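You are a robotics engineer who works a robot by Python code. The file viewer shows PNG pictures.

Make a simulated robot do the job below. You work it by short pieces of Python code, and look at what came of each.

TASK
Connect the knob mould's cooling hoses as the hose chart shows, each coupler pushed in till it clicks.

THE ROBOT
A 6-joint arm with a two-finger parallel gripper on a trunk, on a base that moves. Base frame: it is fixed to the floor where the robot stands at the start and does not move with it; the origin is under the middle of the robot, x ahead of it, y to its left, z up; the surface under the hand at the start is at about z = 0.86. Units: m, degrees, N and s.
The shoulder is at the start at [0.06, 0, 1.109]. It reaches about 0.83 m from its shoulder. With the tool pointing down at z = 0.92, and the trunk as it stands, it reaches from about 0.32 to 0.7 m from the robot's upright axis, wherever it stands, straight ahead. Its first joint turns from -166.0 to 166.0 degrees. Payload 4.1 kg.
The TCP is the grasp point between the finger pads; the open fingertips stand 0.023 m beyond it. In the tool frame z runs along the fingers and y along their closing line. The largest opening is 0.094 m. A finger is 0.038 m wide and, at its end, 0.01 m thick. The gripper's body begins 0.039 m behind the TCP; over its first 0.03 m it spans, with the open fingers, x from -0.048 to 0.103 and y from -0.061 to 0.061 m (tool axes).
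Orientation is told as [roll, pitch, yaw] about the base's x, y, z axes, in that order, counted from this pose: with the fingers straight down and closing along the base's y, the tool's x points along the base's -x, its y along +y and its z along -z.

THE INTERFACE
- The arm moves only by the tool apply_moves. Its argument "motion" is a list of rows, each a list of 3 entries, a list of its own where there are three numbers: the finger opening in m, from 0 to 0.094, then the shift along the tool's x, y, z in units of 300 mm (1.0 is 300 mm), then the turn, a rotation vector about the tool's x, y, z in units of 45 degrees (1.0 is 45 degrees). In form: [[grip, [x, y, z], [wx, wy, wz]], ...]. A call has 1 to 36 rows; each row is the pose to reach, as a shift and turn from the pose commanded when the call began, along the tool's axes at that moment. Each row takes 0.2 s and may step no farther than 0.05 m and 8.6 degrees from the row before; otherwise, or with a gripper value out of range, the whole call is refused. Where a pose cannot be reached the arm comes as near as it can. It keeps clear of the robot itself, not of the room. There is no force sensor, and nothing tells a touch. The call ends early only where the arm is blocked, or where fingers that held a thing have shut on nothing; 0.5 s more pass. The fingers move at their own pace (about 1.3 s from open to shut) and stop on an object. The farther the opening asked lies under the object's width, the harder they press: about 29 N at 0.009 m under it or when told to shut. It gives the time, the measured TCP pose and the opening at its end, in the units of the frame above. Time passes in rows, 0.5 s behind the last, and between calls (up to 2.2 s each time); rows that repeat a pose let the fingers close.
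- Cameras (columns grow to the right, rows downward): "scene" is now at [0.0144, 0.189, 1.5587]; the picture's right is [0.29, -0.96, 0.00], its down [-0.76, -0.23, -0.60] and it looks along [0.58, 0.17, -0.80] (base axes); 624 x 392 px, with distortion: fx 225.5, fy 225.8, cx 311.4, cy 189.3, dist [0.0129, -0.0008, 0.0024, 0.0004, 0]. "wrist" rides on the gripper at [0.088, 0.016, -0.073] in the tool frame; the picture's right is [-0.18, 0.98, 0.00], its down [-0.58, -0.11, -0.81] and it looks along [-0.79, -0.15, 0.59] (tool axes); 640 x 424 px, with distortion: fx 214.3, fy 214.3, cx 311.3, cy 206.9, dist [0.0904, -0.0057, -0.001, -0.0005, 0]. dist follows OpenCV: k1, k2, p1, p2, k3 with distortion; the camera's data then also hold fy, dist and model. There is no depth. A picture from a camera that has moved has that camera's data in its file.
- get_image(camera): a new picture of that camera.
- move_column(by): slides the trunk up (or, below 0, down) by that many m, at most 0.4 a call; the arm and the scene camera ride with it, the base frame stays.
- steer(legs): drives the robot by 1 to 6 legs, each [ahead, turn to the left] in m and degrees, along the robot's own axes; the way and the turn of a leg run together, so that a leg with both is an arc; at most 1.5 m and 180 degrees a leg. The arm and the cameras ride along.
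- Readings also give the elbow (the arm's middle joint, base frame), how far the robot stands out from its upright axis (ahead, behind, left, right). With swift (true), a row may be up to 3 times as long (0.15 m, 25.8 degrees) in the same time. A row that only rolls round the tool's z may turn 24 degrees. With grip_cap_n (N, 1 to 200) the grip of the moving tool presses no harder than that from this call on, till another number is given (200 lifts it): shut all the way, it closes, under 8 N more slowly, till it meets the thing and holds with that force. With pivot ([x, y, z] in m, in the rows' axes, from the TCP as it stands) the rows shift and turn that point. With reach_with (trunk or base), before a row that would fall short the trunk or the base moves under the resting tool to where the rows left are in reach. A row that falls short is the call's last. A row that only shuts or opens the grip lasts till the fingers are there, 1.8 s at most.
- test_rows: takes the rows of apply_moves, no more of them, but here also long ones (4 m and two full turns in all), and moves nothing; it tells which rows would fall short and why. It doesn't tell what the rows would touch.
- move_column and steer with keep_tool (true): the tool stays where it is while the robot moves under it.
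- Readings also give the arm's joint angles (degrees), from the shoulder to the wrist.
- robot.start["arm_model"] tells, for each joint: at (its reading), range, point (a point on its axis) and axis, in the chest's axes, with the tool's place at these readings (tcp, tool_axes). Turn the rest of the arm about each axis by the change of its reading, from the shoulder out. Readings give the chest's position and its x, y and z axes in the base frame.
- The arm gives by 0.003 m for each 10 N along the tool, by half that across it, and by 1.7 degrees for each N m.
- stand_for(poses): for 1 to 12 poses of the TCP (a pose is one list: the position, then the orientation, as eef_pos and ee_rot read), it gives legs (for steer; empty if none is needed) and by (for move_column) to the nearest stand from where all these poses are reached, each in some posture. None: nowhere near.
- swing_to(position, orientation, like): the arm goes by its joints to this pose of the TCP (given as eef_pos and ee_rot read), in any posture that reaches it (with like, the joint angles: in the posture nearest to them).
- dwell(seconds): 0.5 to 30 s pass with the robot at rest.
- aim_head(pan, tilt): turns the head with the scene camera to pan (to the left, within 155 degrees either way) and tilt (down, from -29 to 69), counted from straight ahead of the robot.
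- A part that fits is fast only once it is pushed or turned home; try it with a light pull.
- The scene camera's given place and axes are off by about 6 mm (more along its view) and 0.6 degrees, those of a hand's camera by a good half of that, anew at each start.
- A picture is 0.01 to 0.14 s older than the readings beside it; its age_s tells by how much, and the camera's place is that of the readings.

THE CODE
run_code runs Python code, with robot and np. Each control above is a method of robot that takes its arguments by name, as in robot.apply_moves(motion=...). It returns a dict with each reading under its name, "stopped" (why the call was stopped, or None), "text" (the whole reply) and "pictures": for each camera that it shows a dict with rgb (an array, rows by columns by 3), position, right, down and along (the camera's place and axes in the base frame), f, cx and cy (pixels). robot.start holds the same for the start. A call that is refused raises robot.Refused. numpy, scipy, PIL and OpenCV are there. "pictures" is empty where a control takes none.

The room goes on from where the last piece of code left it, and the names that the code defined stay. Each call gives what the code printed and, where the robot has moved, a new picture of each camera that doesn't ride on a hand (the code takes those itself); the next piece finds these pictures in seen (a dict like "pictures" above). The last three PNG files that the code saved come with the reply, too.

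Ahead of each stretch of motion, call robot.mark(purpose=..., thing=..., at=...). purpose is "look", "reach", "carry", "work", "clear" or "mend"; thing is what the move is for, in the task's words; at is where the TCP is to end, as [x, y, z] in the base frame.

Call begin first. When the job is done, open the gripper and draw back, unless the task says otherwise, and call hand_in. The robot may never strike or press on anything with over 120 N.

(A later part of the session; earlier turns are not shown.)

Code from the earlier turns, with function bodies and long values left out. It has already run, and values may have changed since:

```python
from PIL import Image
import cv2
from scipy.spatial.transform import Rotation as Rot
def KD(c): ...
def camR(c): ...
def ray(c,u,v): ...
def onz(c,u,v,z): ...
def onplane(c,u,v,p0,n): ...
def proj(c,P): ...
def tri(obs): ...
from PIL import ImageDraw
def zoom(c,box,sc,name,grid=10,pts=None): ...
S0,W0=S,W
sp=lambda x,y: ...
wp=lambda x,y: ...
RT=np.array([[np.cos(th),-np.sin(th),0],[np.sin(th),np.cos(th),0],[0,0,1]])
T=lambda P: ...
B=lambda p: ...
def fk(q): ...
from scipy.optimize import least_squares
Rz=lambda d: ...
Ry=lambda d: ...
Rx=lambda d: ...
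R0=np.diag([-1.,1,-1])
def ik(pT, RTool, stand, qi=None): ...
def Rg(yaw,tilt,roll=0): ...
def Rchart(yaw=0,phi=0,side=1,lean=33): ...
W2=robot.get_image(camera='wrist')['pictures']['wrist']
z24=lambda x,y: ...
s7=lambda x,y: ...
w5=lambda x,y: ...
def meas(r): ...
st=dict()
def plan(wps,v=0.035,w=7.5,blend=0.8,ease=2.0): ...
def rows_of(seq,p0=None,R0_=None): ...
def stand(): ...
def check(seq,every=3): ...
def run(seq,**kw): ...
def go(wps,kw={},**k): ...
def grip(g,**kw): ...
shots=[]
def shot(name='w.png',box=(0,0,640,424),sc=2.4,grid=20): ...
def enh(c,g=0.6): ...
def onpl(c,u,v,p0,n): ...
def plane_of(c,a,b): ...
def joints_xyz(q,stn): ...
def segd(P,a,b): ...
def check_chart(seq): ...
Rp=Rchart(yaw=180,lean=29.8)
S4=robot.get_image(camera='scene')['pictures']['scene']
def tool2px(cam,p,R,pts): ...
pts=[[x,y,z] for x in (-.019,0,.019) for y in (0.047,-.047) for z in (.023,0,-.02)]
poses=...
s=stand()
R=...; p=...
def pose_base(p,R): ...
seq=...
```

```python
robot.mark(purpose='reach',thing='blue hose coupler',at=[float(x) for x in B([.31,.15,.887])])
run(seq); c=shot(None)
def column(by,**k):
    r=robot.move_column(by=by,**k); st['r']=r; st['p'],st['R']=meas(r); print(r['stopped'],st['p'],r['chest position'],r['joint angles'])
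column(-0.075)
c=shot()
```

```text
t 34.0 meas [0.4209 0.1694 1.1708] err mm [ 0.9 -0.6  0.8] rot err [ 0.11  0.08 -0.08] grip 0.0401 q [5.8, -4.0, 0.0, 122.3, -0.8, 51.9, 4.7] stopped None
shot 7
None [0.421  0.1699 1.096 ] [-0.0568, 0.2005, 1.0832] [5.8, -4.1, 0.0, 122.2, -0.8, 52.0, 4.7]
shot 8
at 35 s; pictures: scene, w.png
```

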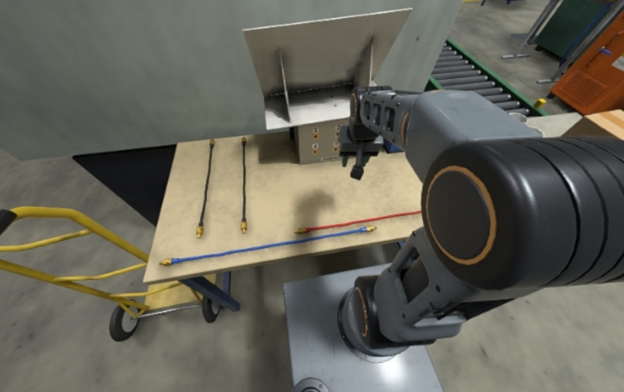

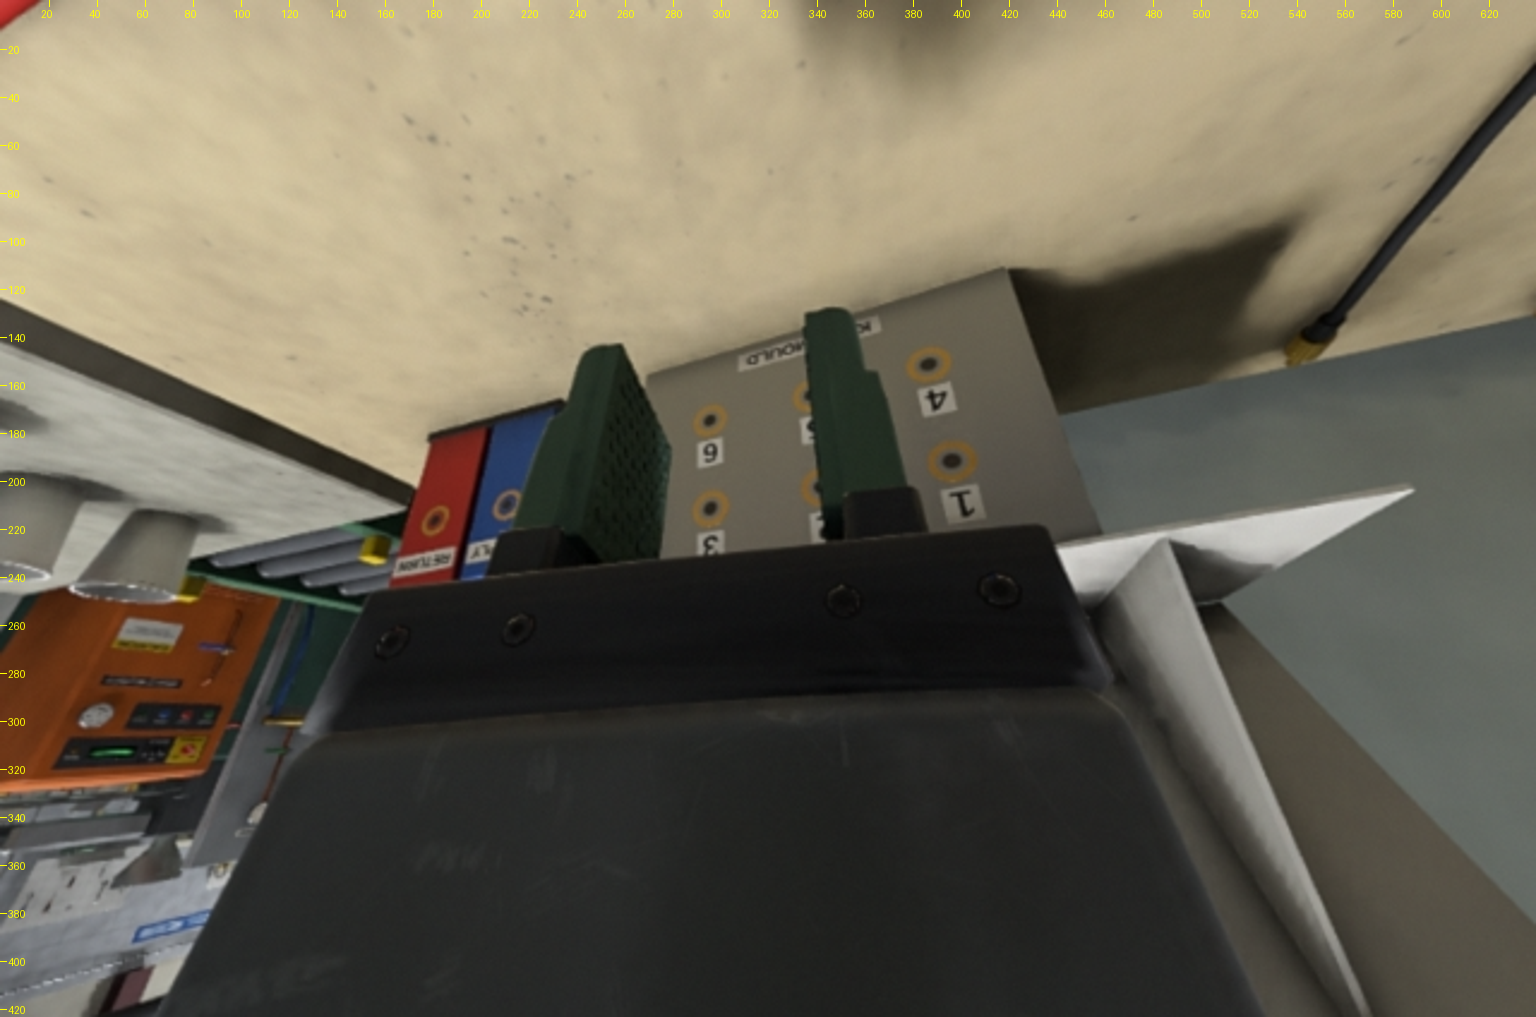

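```python
S5=robot.get_image(camera='scene')['pictures']['scene']
seq=plan([([.325,.15,.96],Rg(-90,10),0.034)],v=0.045)
check(seq,3); run(seq); c=shot()
zoom(shots[7],(160,60,480,240),5,'w2.png')
zoom(shots[8],(160,90,480,250),5,'w3.png')
```

```text
0 [0.4188 0.1695 1.0929] [  5.8  -4.2 122.9  -1.2  51.5   6.7] 0.0
3 [0.3948 0.1645 1.0589] [  5.3  -4.9 130.   -6.1  46.1  30.4] 0.0
6 [0.3686 0.1591 1.0218] [  5.   -4.  136.5 -11.3  41.4  56.8] 0.0
9 [0.3425 0.1536 0.9847] [  5.4  -1.2 141.8 -15.7  37.1  82.5] 0.0
12 [0.325 0.15  0.96 ] [  6.1   1.6 144.7 -18.   34.   98.9] 0.0
every row is in reach
t 39.1 meas [0.3266 0.1509 0.958 ] err mm [ 1.6  0.9 -2. ] rot err [ 0.2   0.1  -0.02] grip 0.0339 q [5.9, 2.1, 0.0, 144.6, -17.8, 33.7, 99.0] stopped None
shot 9
at 39 s; pictures: scene, w.png, w2.png, w3.png
```

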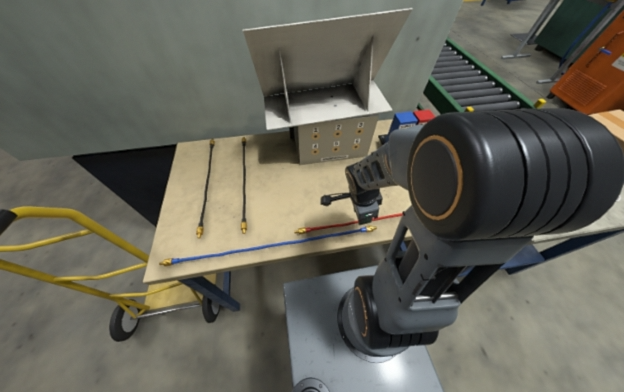

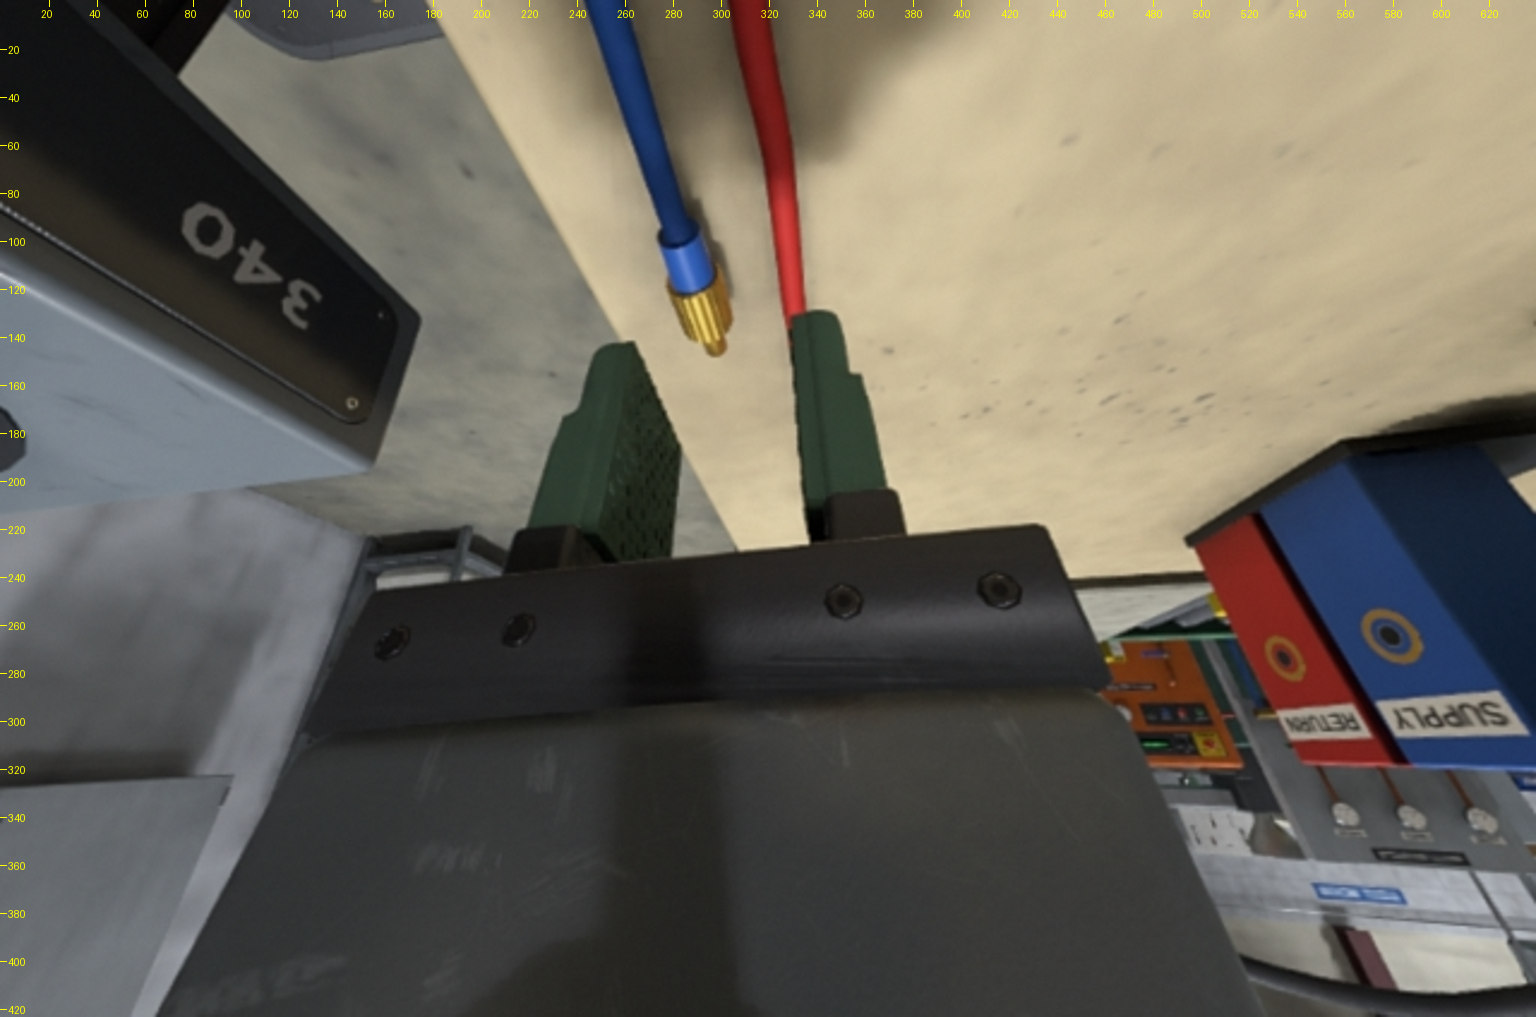

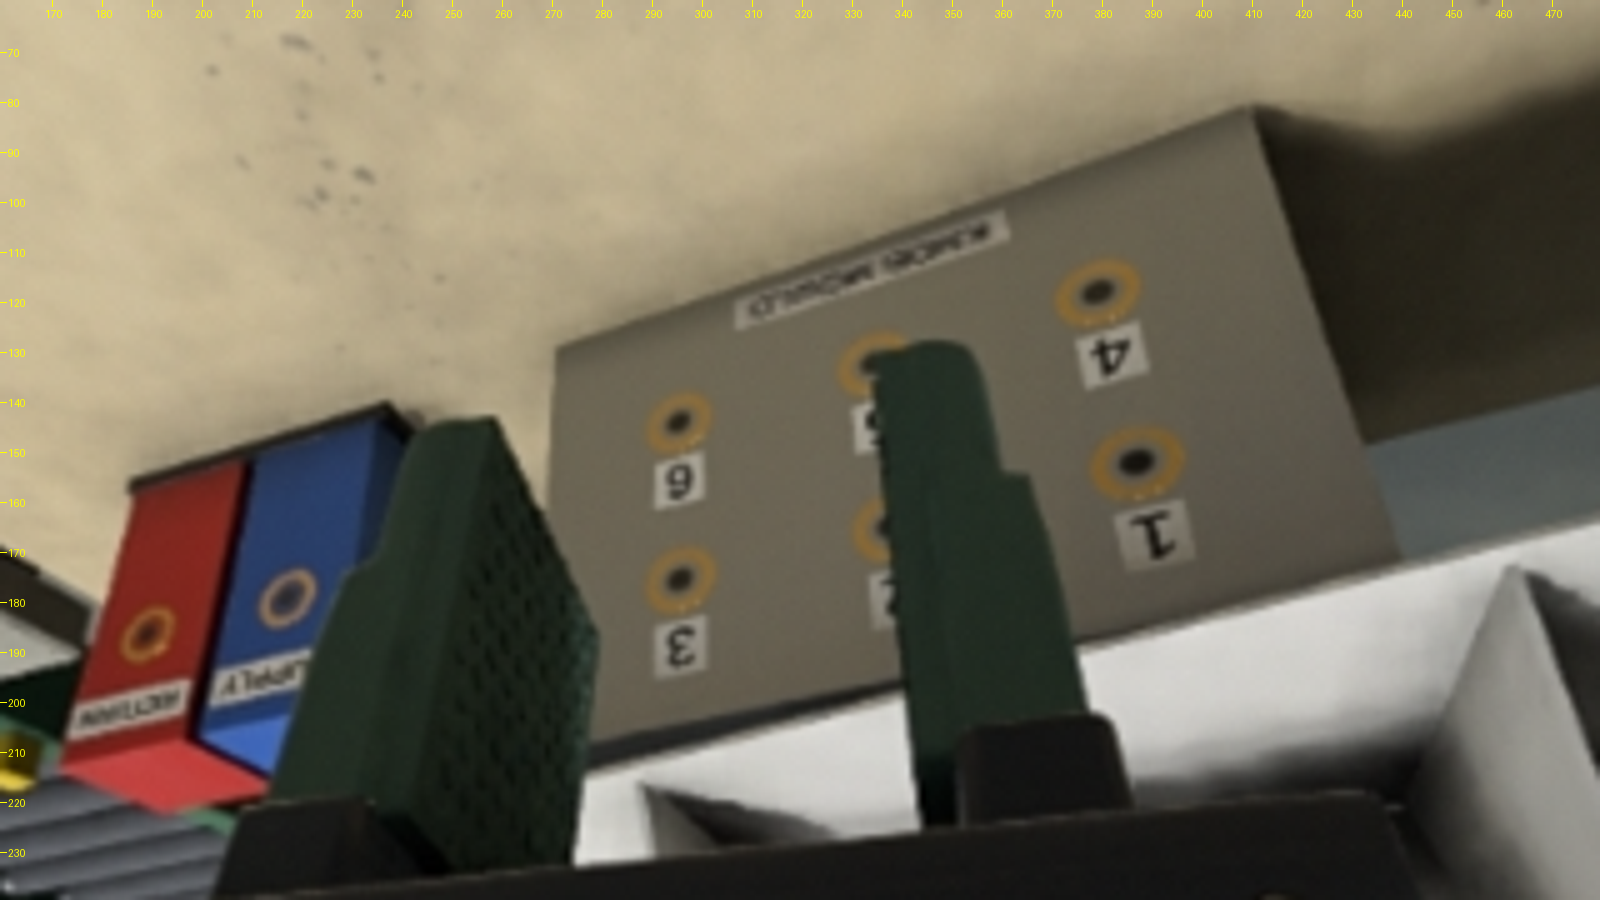

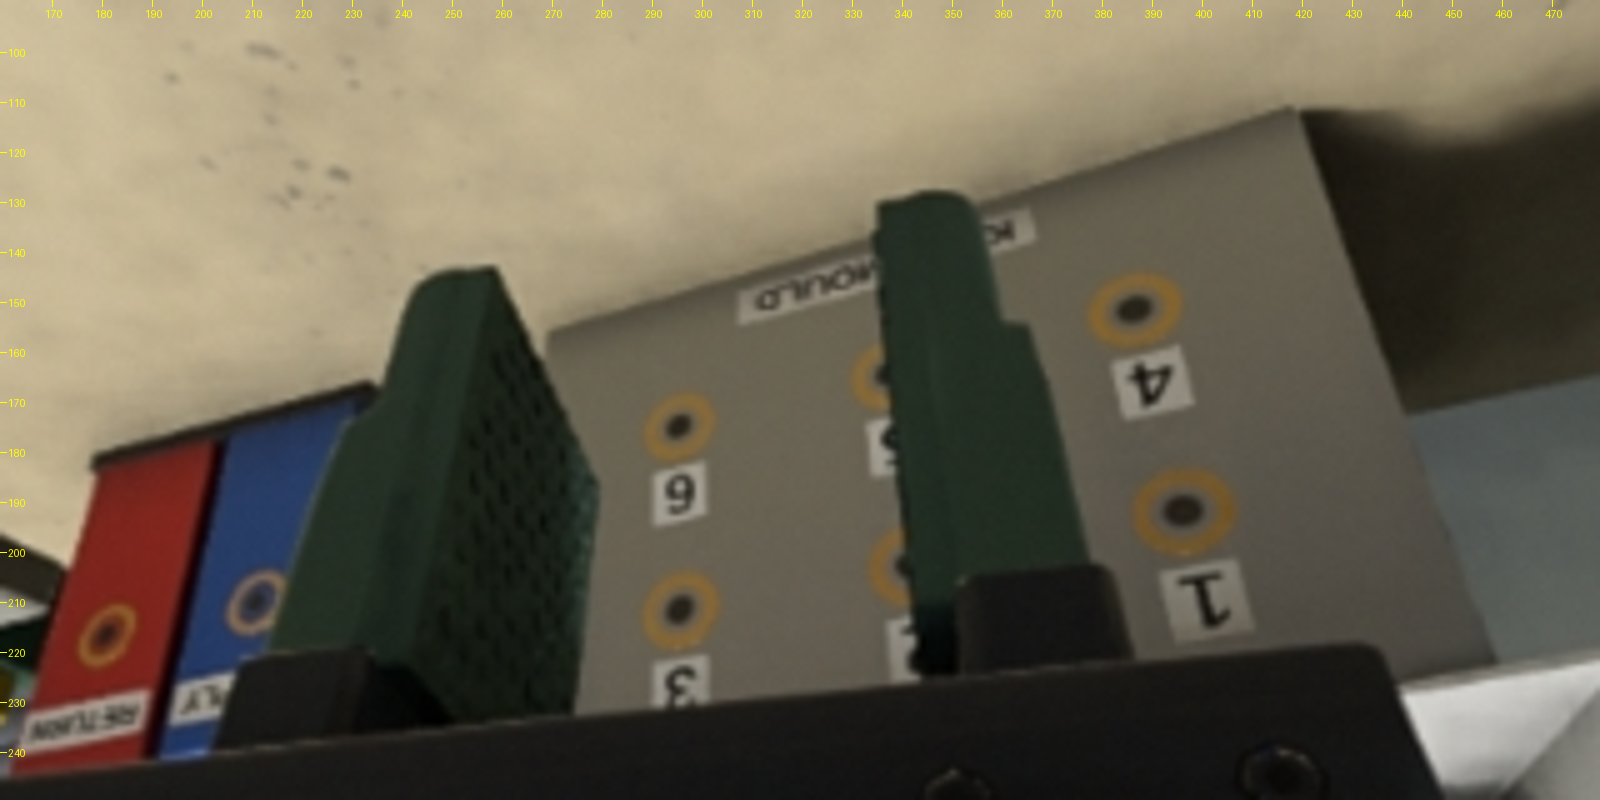

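```python
def dark(c,u,v,r=3.5,it=4,ch=None):
    g=c['rgb'].astype(float); g=g.sum(2) if ch is None else g[...,ch]
    for _ in range(it):
        x0,y0=int(round(u)),int(round(v)); k=int(r+2)
        yy,xx=np.mgrid[y0-k:y0+k+1,x0-k:x0+k+1]; a=g[y0-k:y0+k+1,x0-k:x0+k+1]
        m=np.hypot(xx-u,yy-v)<=r; rim=(np.hypot(xx-u,yy-v)>r-1)&m
        th_=a[m].min()+0.7*(np.median(a[rim])-a[m].min()); w_=np.clip(th_-a,0,None)*m
        u,v=(w_*xx).sum()/w_.sum(),(w_*yy).sum()/w_.sum()
    return round(u,2),round(v,2)
def rectify(c,a0,a1,b0,b1,z=0.86,res=0.0005):
    aa,bb=np.meshgrid(np.arange(a1,a0,-res),np.arange(b1,b0,-res),indexing='ij')
    uv=proj(c,B(np.c_[aa.ravel(),bb.ravel(),np.full(aa.size,z)])).reshape(*aa.shape,2).astype(np.float32)
    return cv2.remap(c['rgb'],uv[...,0],uv[...,1],cv2.INTER_CUBIC)
ims=[rectify(c,.40,.62,-.08,.10) for c in (W0,shots[7],shots[8],shots[9])]
Image.fromarray(np.hstack(ims)).save('r.png')
zoom(enh(shots[9],.75),(240,60,380,200),9,'w.png',grid=5)
zoom(enh(shots[2],.8),(430,10,620,270),5,'w2.png',grid=10)
print(shots[9]['R'].T@(T(shots[9]['position'])-shots[9]['tcp']), shots[8]['R'].T@(T(shots[8]['position'])-shots[8]['tcp']))
```

```text
[ 0.0883  0.0162 -0.074 ] [ 0.0879  0.017  -0.0746]
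at 39 s; pictures: r.png, w.png, w2.png
```

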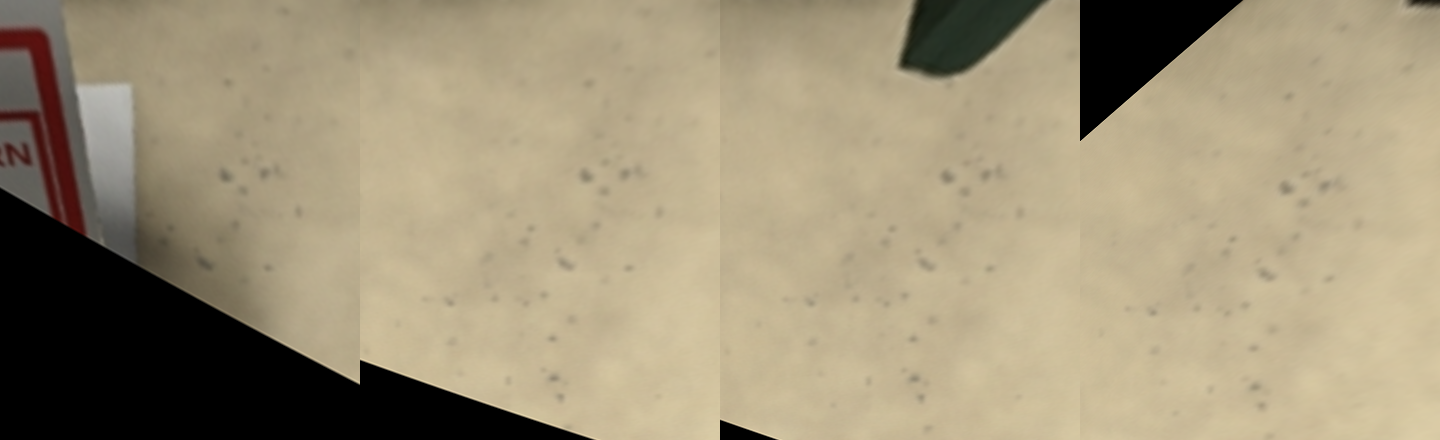

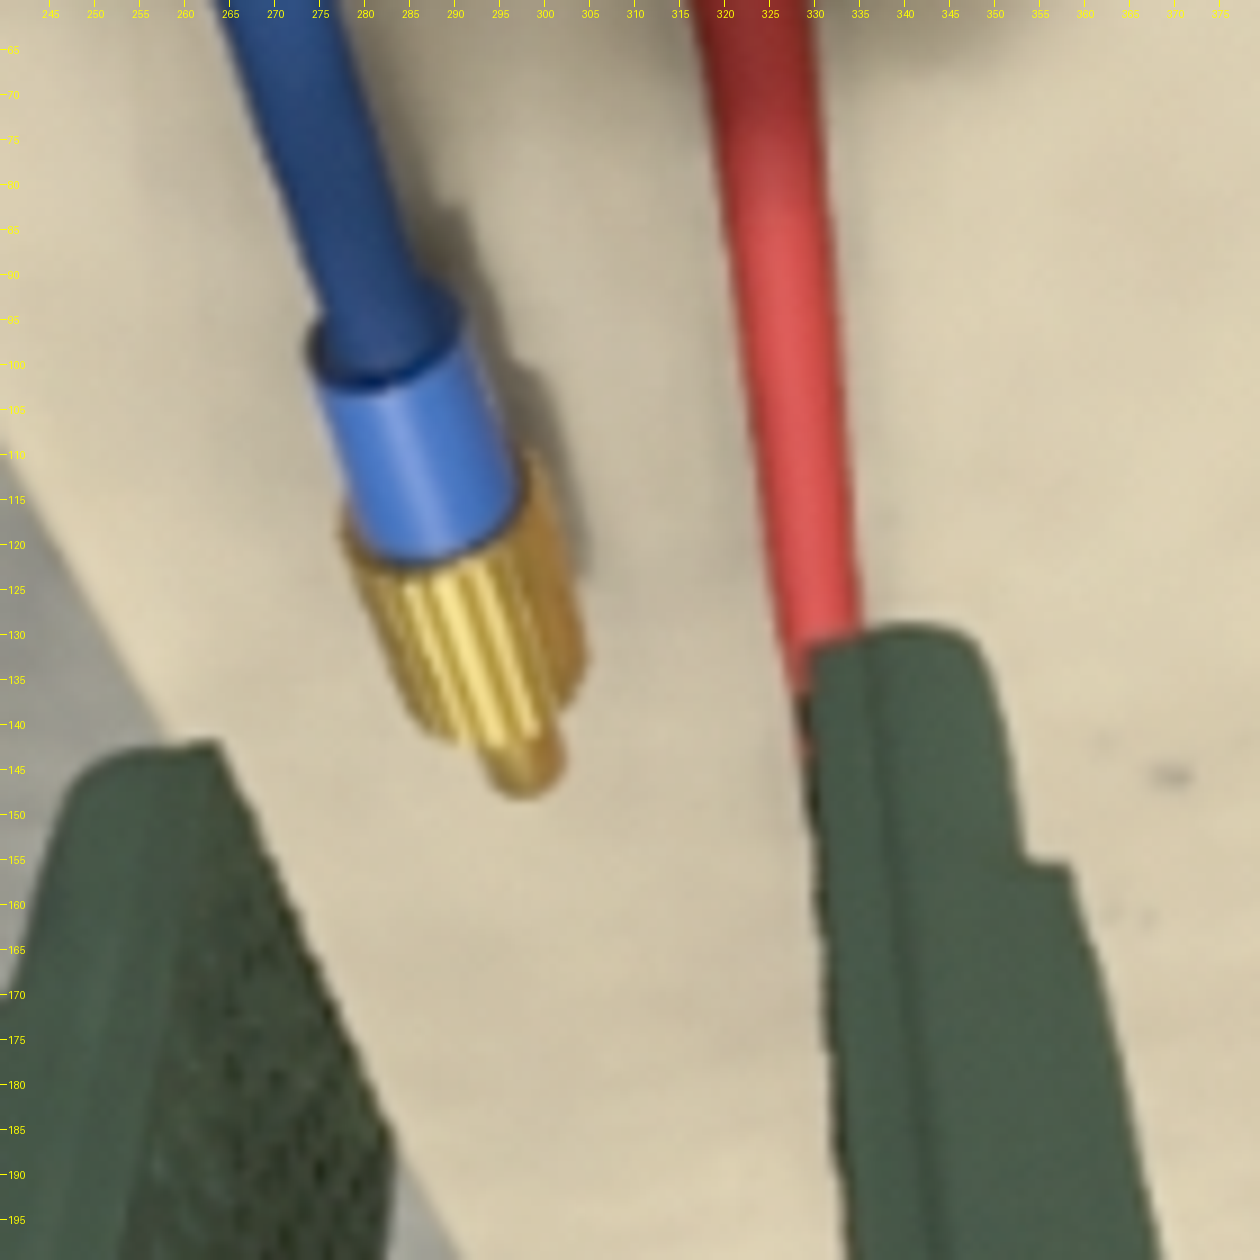

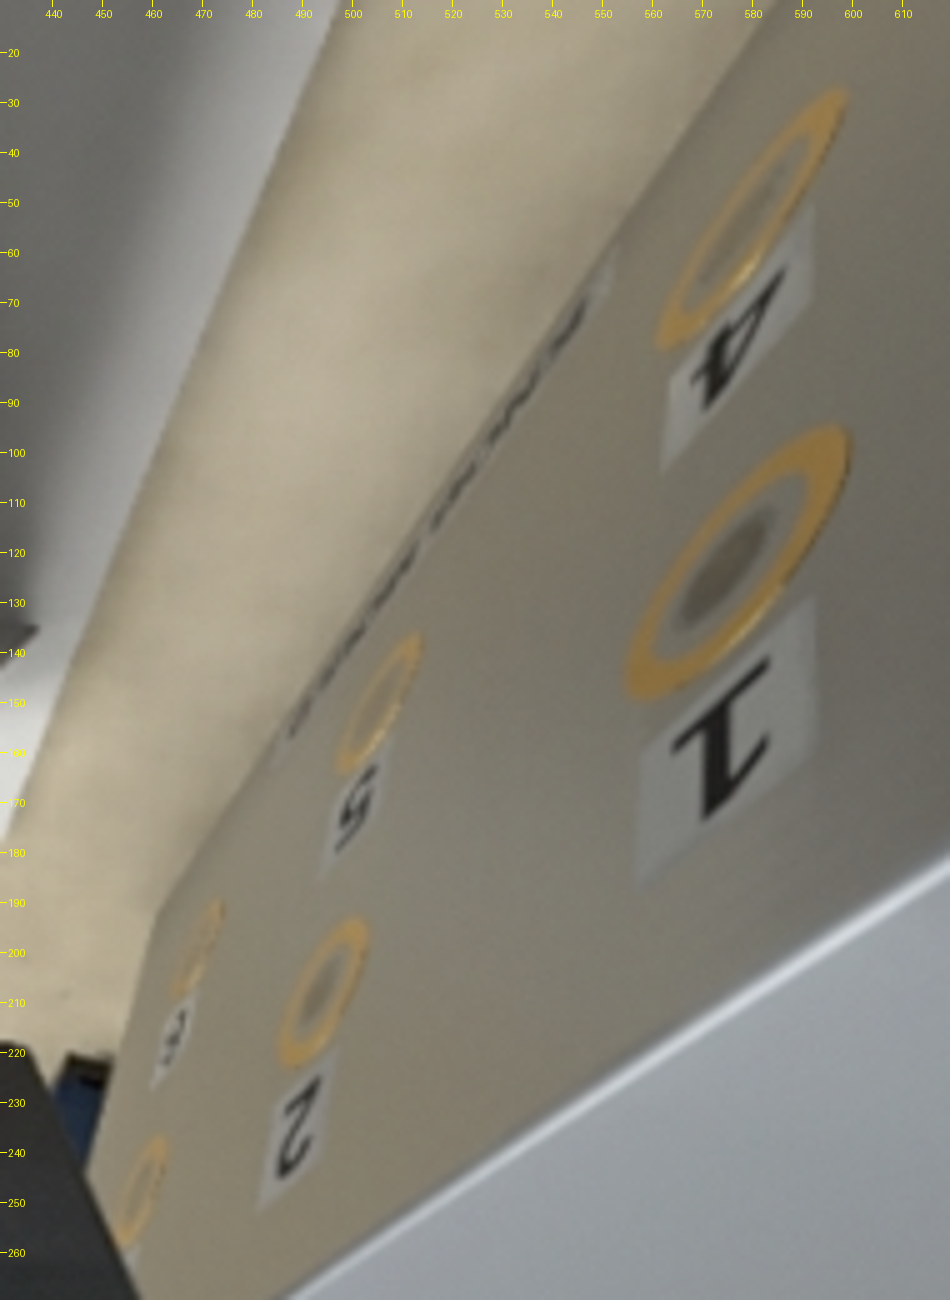

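```python
cams={'W0':W0,'W2':W2}; cams.update({i:c for i,c in enumerate(shots)})
# nominal mount
mp=np.mean([c['R'].T@(T(c['position'])-c['tcp']) for c in cams.values()],0)
mR=Rot.from_matrix([c['R'].T@RT.T@camR(c) for c in cams.values()]).mean().as_matrix()
print(mp,np.std([c['R'].T@(T(c['position'])-c['tcp']) for c in cams.values()],0))
def toolpose(c):
    Rcam=Rot.from_matrix(RT.T@camR(c)).as_matrix(); R=Rcam@mR.T; return T(c['position'])-R@mp,R
for i in (1,2,7,9): print(i,(toolpose(shots[i])[0]-shots[i]['cmd'][0])*1000,(shots[i]['tcp']-shots[i]['cmd'][0])*1000)
OBS=[]
def add(k,n,u,v,s=0.4): OBS.append((k,n,u,v,s))
specks={'s1':(226,176),'s2':(265,174),'s3':(243,191),'s4':(206,264),'s5':(269,268),'s6':(299,212),'s7':(229,83),'s8':(171,229),'s9':(89,302),'s10':(193,378),'s11':(192,339),'s12':(200,398)}
for n,(x,y) in specks.items():
    for k,off in (('W0',(0,0)),(7,(0,0)),(8,(1.5,1)),(9,(-19,11))):
        if k=='W0' and n in('s9','s10','s11','s12'): continue
        if k==8 and n=='s7': continue
        u,v=proj(cams[k],B([.62-(y+off[1])*.0005,.10-(x+off[0])*.0005,.86]))[0]
        if v>7: add(k,n,*dark(cams[k],u,v,r=4 if n in('s1','s4') else 3),0.5)
for k,d in {7:dict(p4=(379,117.6),p1=(386.6,151.8),p6=(295.3,143.8),p3=(295.4,175.4),sup=(217,179.2),ret=(189,186.4)),
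            8:dict(p4=(386.2,151.4),p1=(396,191.6),p6=(295.3,174.8),p3=(295.4,211.4),sup=(210.8,210),ret=(180.8,216.4)),
            9:dict(sup=(579,264.4),ret=(534.8,274)),'W0':dict(sup=(331.5,141.8),ret=(301.2,154.6))}.items():
    for n,(u,v) in d.items(): add(k,n,*dark(cams[k],u,v,r=5.5 if (n[0]=='p' or k==9) else 3.5),0.3)
for n,(u,v) in dict(p1=(574,122.6),p2=(493.3,208.3),p4=(577,55),p5=(504.6,151),p3=(457.4,248)).items(): add(2,n,u,v,0.8)
add(7,'sML',409.8,80.2,.6); add(8,'sML',418.3,110.6,.6); add(7,'sMR',270.8,129,.6); add(8,'sMR',269,155.8,.6); add('W0','sMR',382.8,89.8,.6); add(2,'sMR',460.5,192,1)
add(1,'strap',*z24(1271,548),1); add(2,'strap',*z24(1466,763),1); add(3,'strap',*z24(1429,707),1); add('W2','strap',278.2,200.2,.7); add('W0','strap',*w5(944,682),.7)
add('W0','scr',*w5(882,734),.7); add('W2','scr',274.2,205.2,.7)
FING=[((1,-1,.0939),(211.8,149.6)),((-1,-1,.0939),(242.2,191.3)),((1,1,.0939),(390.3,119.8)),((-1,1,.0939),(382.5,173)),
      ((1,-1,.0401),(258.4,142.6)),((-1,-1,.0401),(279.4,186.3)),((1,1,.0401),(334.8,130.1)),((1,-1,.0339),(263.8,141.5)),((-1,-1,.0339),(283.6,186)),((1,1,.0339),(329.2,131))]
Kw,Dw=KD(W0)
def pj(q):
    q=np.atleast_2d(q); x=q[:,0]/q[:,2]; y=q[:,1]/q[:,2]; r2_=x*x+y*y; k=1+Dw[0]*r2_+Dw[1]*r2_**2
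    return np.c_[Kw[0,0]*(x*k+2*Dw[2]*x*y+Dw[3]*(r2_+2*x*x))+Kw[0,2],Kw[1,1]*(y*k+Dw[2]*(r2_+2*y*y)+2*Dw[3]*x*y)+Kw[1,2]]
CAL={}
def BA(verbose=True,fw=1):
    cams.update({i:c for i,c in enumerate(shots)})
    ks=sorted({o[0] for o in OBS},key=str); ns=sorted({o[1] for o in OBS if sum(1 for x in OBS if x[1]==o[1])>1 or o[1][0]=='p'})
    X0=[]
    for n in ns:
        ob=[(cams[k],u,v) for k,m,u,v,s in OBS if m==n]
        X0.append(T(tri(ob)[0]) if len(ob)>1 else onpl(*ob[0],[.624,0,0],[1,0,0]))
    tp={k:toolpose(cams[k]) for k in ks}
    def un(x): return x[:3],x[3:6],x[6],x[7:10],x[10:10+6*len(ks)].reshape(-1,6),x[10+6*len(ks):].reshape(-1,3)
    def f(x,rep=False):
        dp,dr,zt,df,dc,X=un(x); cp_=mp+dp; cR=Rot.from_rotvec(dr).as_matrix()@mR; res=[dp/.0035,dr/np.radians(.4),[(zt-.86)/.005],df/.0007]
        PP={}
        for i,k in enumerate(ks):
            res+= [dc[i,:3]/(np.array([.004,.004,.001]) if k=='W0' else .0007),dc[i,3:]/np.radians(np.array([.12,.12,.4]) if k=='W0' else .12)]
            PP[k]=(tp[k][0]+dc[i,:3],Rot.from_rotvec(dc[i,3:]).as_matrix()@tp[k][1])
        for k,n,u,v,s in OBS:
            if n not in ns: continue
            p,R=PP[k]; e=pj(cR.T@(R.T@(X[ns.index(n)]-p)-cp_))[0]-[u,v]; res.append(e/s)
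            if rep and np.abs(e).max()>2.5*s: print('  res',k,n,e)
        for (sx,sy,g),uv in FING:
            e=pj(cR.T@(np.array([sx*(.019+df[0]),sy*(g/2+df[1]),.023+df[2]])-cp_))[0]-uv; res.append(fw*e/.6)
            if rep and np.abs(e).max()>1: print('  fing',sx,sy,g,e)
        for i,n in enumerate(ns):
            if n[0]=='s' and (n[1].isdigit() or n[1]=='M'): res.append([(X[i,2]-zt)/.0002])
        g=lambda n:X[ns.index(n)]
        res+=[(g('p1')+g('p3')-2*g('p2'))/.0003,(g('p4')+g('p6')-2*g('p5'))/.0003,(g('p1')-g('p4'))[:2]/.0002,(g('p3')-g('p6'))[:2]/.0002,[(g('p1')-g('p3'))[2]/.0002,(g('p4')-g('p6'))[2]/.0002,(g('sup')-g('ret'))[2]/.0002]]
        if rep: CAL.update(p=cp_,R=cR,zt=zt,X=dict(zip(ns,X)),pose=PP,df=df)
        return np.concatenate(res)
    x0=np.r_[np.zeros(6),.86,np.zeros(3+6*len(ks)),np.ravel(X0)]
    r=least_squares(f,x0,x_scale=.001,loss='soft_l1',f_scale=2); f(r.x,True)
    sd=np.sqrt(np.diag(np.linalg.inv(r.jac.T@r.jac)))
    print('cost',r.cost,len(r.fun),'dp',r.x[:3]*1e3,sd[:3]*1e3,'dr',np.degrees(r.x[3:6]),np.degrees(sd[3:6]),'zt',r.x[6],sd[6],'df',r.x[7:10]*1e3)
    for i,n in enumerate(ns):
        if not n[1].isdigit() or n[0]=='p': print(n,CAL['X'][n],un(sd)[5][i]*1e3)
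BA()
```

```text
[ 0.0874  0.0164 -0.0735] [0.0009 0.0013 0.0007]
1 [ 0.2934  0.5985 -0.0765] [ 0.5391 -0.869   0.743 ]
2 [-0.3825  0.792   1.1908] [2.1051 1.0679 0.4297]
7 [-0.0781  0.8253  0.0286] [ 0.9308 -0.5647  0.8   ]
9 [ 1.2345  1.9584 -1.7209] [ 1.5917  0.9078 -2.    ]
  res W0 s8 [-0.3629  1.5016]
cost 20.51191573654012 259 dp [-1.0077  4.2466 -2.2748] [0.6297 0.3978 0.7909] dr [-0.2244  0.0662 -0.0409] [0.1069 0.14   0.1687] zt 0.8603173417504091 0.0013778915736517815 df [-0.6849  0.8221 -0.1334]
p1 [0.6271 0.2349 0.9996] [0.8185 0.8515 0.9532]
p2 [0.6271 0.1547 0.9997] [0.8845 0.8752 0.9583]
p3 [0.6271 0.0746 0.9996] [1.07   0.9993 0.9561]
p4 [0.6271 0.2348 0.9246] [0.8274 0.8632 1.1188]
p5 [0.6271 0.1547 0.9246] [0.8939 0.8861 1.1231]
p6 [0.6271 0.0746 0.9246] [1.0753 1.0049 1.1191]
ret [ 0.6262 -0.1821  0.96  ] [1.7112 1.8844 1.3588]
sML [0.629  0.295  0.8603] [1.5421 1.2734 1.392 ]
sMR [0.6285 0.0156 0.8603] [1.4964 1.4348 1.3865]
scr [0.6892 0.1545 1.0702] [2.5246 1.5196 2.2202]
strap [0.6775 0.1666 1.067 ] [1.0068 1.2886 1.0541]
sup [ 0.6265 -0.1082  0.96  ] [1.5535 1.5734 1.3462]
at 39 s; pictures: none, as the robot has not moved
```

```python
def cal(c,pose=None):
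    p,R=toolpose(c) if pose is None else pose
    d=dict(c); d['position']=B(p+R@CAL['p']); M=RT@R@CAL['R']; d['right'],d['down'],d['along']=M.T; return d
def circ(c0,ax,r,n=48):
    e1=np.cross(ax,[0.01,0.02,1]); e1/=np.linalg.norm(e1); e2=np.cross(ax,e1); t=np.linspace(0,2*np.pi,n)
    return c0+r*(np.outer(np.cos(t),e1)+np.outer(np.sin(t),e2))
DIM=dict(rs=.0065,ls=.02,rb=.0095,lb=.022,rn=.004,ln=.013)
def parts(o,ax,D=None):   # o: centre of brass body's rear face
    D=D or DIM
    return [(o-ax*D['ls'],o,D['rs']),(o,o+ax*D['lb'],D['rb']),(o+ax*D['lb'],o+ax*(D['lb']+D['ln']),D['rn'])]
def overlay(c,curves,box,sc,name,g=.75):
    zoom(enh(c,g),box,sc,name,grid=10); im=Image.open(name); d=ImageDraw.Draw(im)
    for uv,col in curves:
        d.line([((u-box[0]+.5)*sc,(v-box[1]+.5)*sc) for u,v in uv],fill=col)
    im.save(name)
def hull(uv):
    h=cv2.convexHull(uv.astype(np.float32))[:,0]; return np.r_[h,h[:1]]
def cpl_curves(pf,o,ax,D=None):
    out=[]
    for a,b,r in parts(o,ax,D):
        A,Bc=pf(circ(a,ax,r)),pf(circ(b,ax,r)); out+=[(hull(np.r_[A,Bc]),'magenta'),(A,'cyan')]
    return out
from scipy.spatial import ConvexHull
def sdist(uv,pts):
    H=ConvexHull(uv).equations; return (np.array(pts)@H[:,:2].T+H[:,2]).max(1)
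c=cal(shots[9]); pf=lambda P:proj(c,B(P))
z9=lambda x,y:(240+x/9-.5,60+y/9-.5)
E_s=[z9(*a) for a in [(304,352),(312,322),(455,293),(436,278),(325,430),(490,378),(345,490),(515,445)]]
E_sr=[z9(*a) for a in [(370,393),(420,378),(455,340),(330,385)]]
E_sf=[z9(*a) for a in [(425,570),(480,552),(520,505),(375,552)]]
E_b=[z9(*a) for a in [(338,535),(372,625),(408,712),(440,741),(470,748),(588,660),(575,695),(566,560),(540,462)]]
E_n=[z9(*a) for a in [(490,775),(505,795),(527,801),(553,790),(567,762),(562,730)]]
def axis(yaw,pit=0): return Rz(yaw)@Ry(-pit)@np.array([1.,0,0])
def f(x):
    D=dict(zip(['rs','ls','rb','lb','rn','ln'],x[3:])); o=np.array([x[0],x[1],.8603+D['rb']]); ax=axis(x[2]); P_=parts(o,ax,D)
    H=[np.r_[pf(circ(a,ax,r)),pf(circ(b,ax,r))] for a,b,r in P_]
    return np.r_[sdist(H[0],E_s),sdist(H[0][:48],E_sr),sdist(H[0][48:],E_sf),sdist(H[1],E_b),sdist(H[2],E_n)]
r=least_squares(f,[.315,.135,-90,.0065,.02,.0095,.022,.004,.013],x_scale=[.001,.001,1]+[.001]*6,diff_step=1e-4); print(r.x,np.abs(r.fun).max())
DIM=dict(zip(['rs','ls','rb','lb','rn','ln'],r.x[3:])); o=np.array([r.x[0],r.x[1],.8603+DIM['rb']]); yaw=r.x[2]
overlay(c,cpl_curves(pf,o,axis(yaw)),(240,60,380,200),8,'w.png')
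print('red',T(onz(c,326.5,90,.865)),T(onz(c,330,125,.865)),'edge',T(onz(c,250,125,.86)))
```

```text
[  0.3106   0.1278 -90.0827   0.0072   0.0177   0.0099   0.0194   0.0043   0.0142] 0.9907576098797506
red [0.3437 0.14   0.865 ] [0.343  0.1067 0.865 ] edge [0.2711 0.1169 0.86  ]
at 39 s; pictures: w.png
```

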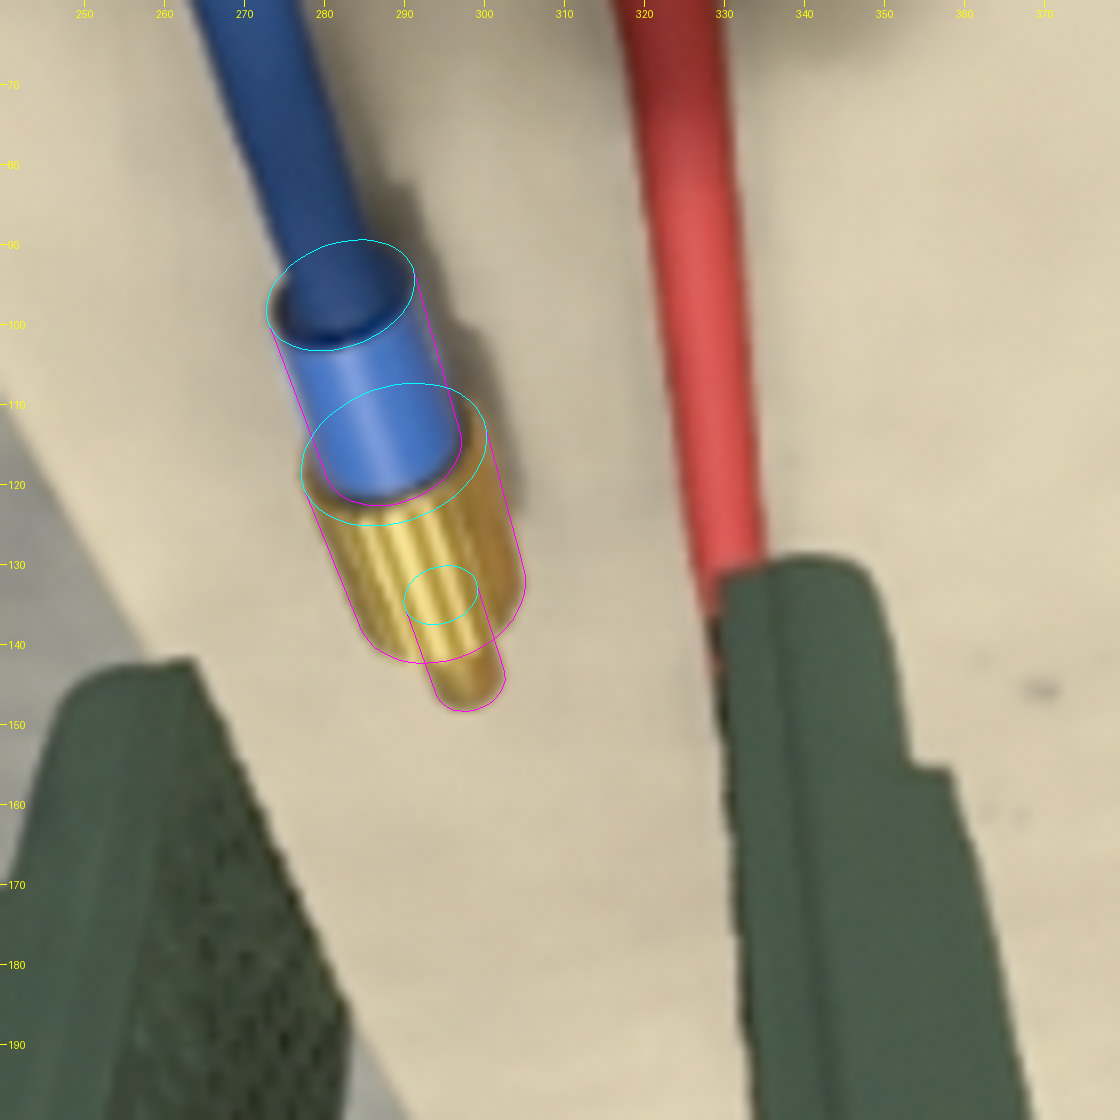

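```python
DIM=dict(rs=.0073,ls=.018,rb=.01,lb=.0196,rn=.0043,ln=.014)
TILT=10.5
def grasp_pose(o,yaw,tilt=TILT,gap=0.001,h0=0.001):
    R=Rg(yaw,tilt); F=np.array(o,float)-axis(yaw)*gap; F[2]=CAL['zt']+h0+0.038*np.sin(np.radians(tilt))
    return F-R@np.array([-.019,0,.023]),R
pg,Rgp=grasp_pose(o,yaw); print(pg)
seq=plan([(pg+[0,0,.03],Rgp,.028),(pg+[0,0,.004],Rgp,.028,.012)],v=.025,ease=1.5)
check(seq,1)
```

```text
[0.3107 0.1516 0.8874]
0 [0.3228 0.1503 0.9534] [  6.1   2.5 145.3 -18.9  32.5 100. ] 0.0
1 [0.3167 0.151  0.9342] [  5.9   5.5 147.  -22.1  28.2 103.8] 0.0
2 [0.3125 0.1514 0.9179] [  5.8   9.2 147.  -24.7  25.6 106.9] 0.0039
3 [0.311  0.1516 0.9054] [  5.8  12.  147.  -27.3  23.3 109.9] 0.0052
4 [0.3107 0.1516 0.8948] [  5.7  14.5 147.  -30.2  21.2 113. ] 0.0051
5 [0.3107 0.1516 0.8914] [  5.7  15.2 147.  -31.3  20.5 114.2] 0.005
would fall short: row 3, 4, 5, 6 (row 3: joint 3 at its end (1 is at the shoulder); short by 0.018 m and 0.0 degrees; the last pose is in reach with the trunk moved by 0.05 m; with reach_with the robot looks for a place from which the rows are in reach)
at 39 s; pictures: scene
```

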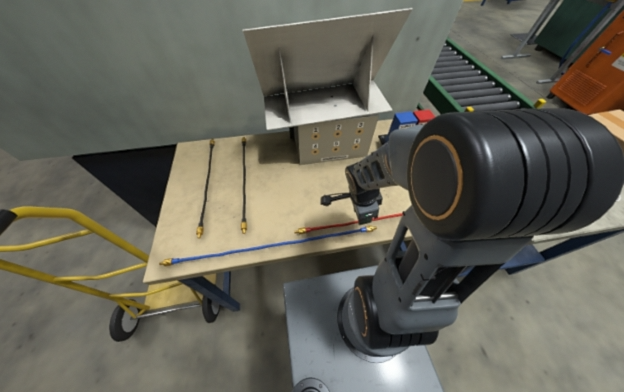

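```python
def drive(legs,**k):
    r=robot.steer(legs=legs,**k); st['r']=r; st['p'],st['R']=meas(r); print(r['stopped'],st['p'],stand(),r['joint angles'])
drive([[-0.016,0]])
c=shot(None); print(toolpose(c)[0]); st['p']=(st['p']+toolpose(c)[0])/2
seq=plan([(pg+[0,0,.03],Rgp,.028),(pg+[0,0,.006],Rgp,.028,.012)],v=.025,ease=1.5)
t=robot.test_rows(motion=rows_of(seq))['text']; print(t); assert 'every row' in t
run(seq); c=shot(None); print('cam-derived',toolpose(c)[0])
cc=cal(c); overlay(cc,cpl_curves(lambda P:proj(cc,B(P)),o,axis(yaw)),(220,90,380,240),7,'w.png')
```

```text
None [0.3105 0.1515 0.9573] (np.float64(-0.010425279489064949), np.float64(0.20908403465490824), np.float64(0.06144716823000351), np.float64(1.0838)) [5.9, 2.1, 0.0, 144.6, -17.8, 33.7, 99.0]
shot 10
[0.3103 0.1522 0.9584]
every row is in reach
t 41.4 meas [0.3096 0.1508 0.8937] err mm [-1.1 -0.9  0.3] rot err [ 0.1 -0.1  0. ] grip 0.0279 q [5.7, 15.5, 0.0, 145.6, -30.9, 20.5, 113.6] stopped None
shot 11
cam-derived [0.3086 0.1509 0.8942]
at 41 s; pictures: scene, w.png
```

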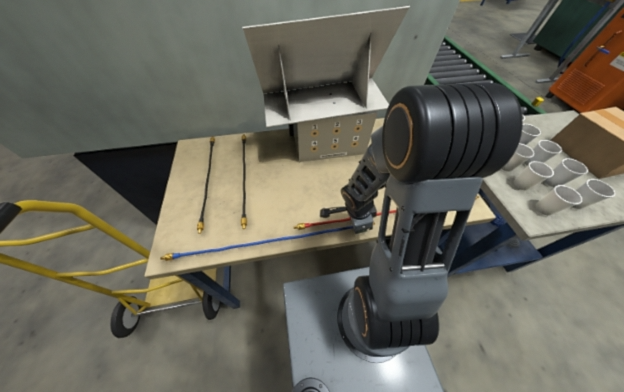

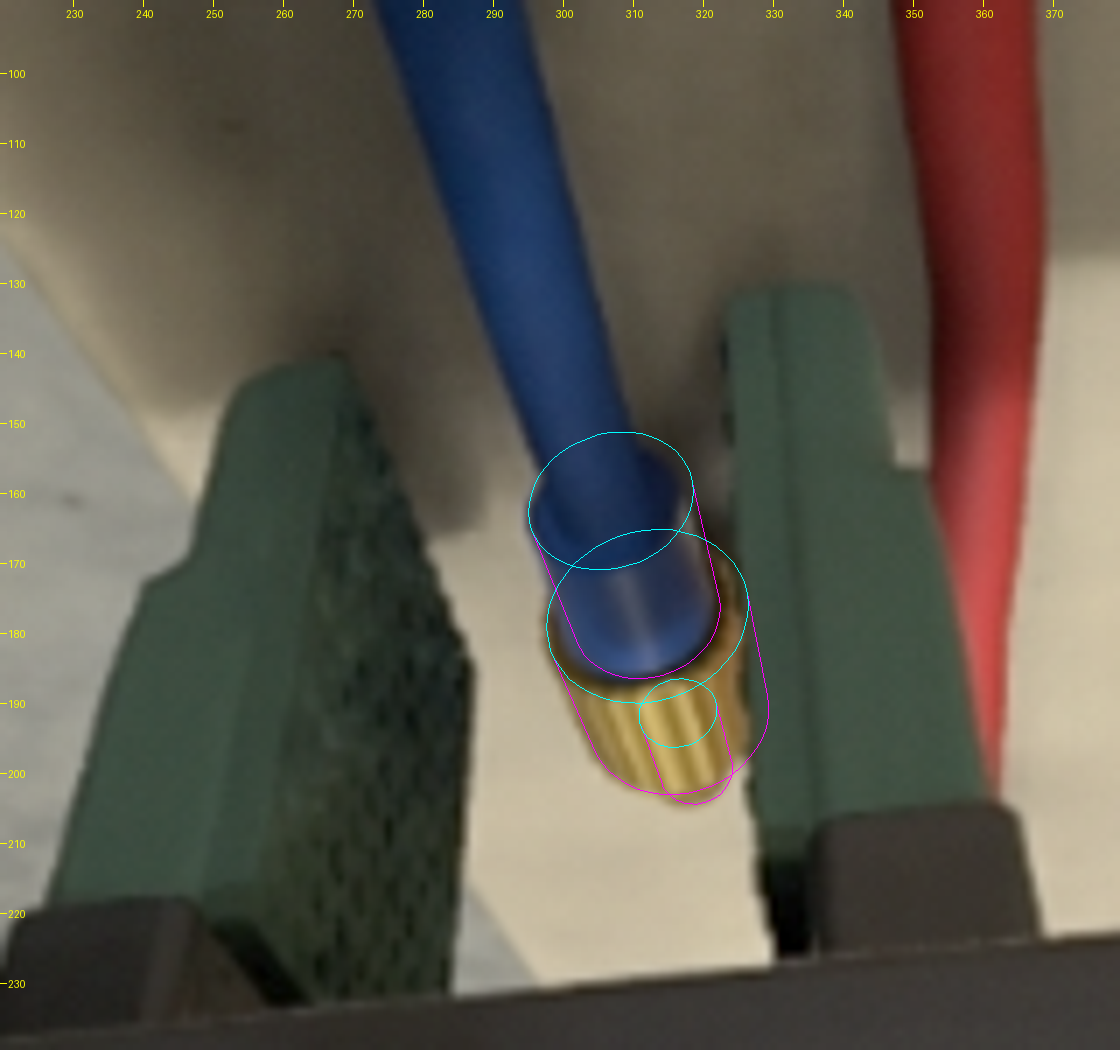

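```python
p=pg+[0.001,0.0008,0]
run(plan([(p,Rgp,.028)],v=.006,ease=1)+[(p,Rgp,0.0)])
c=shot(None); print('cam-derived',toolpose(c)[0])
cc=cal(c); overlay(cc,cpl_curves(lambda P:proj(cc,B(P)),o,axis(yaw)),(240,110,360,230),9,'w.png',g=.6)
zoom(enh(c,.55),(240,110,360,230),9,'w2.png')
```

```text
t 43.2 meas [0.3114 0.1522 0.8873] err mm [-0.3 -0.2 -0.1] rot err [ 0.1  -0.2   0.12] grip 0.0134 q [5.3, 16.9, 0.0, 145.4, -32.5, 19.5, 115.7] stopped None
shot 12
cam-derived [0.3096 0.1518 0.8875]
at 43 s; pictures: scene, w.png, w2.png
```

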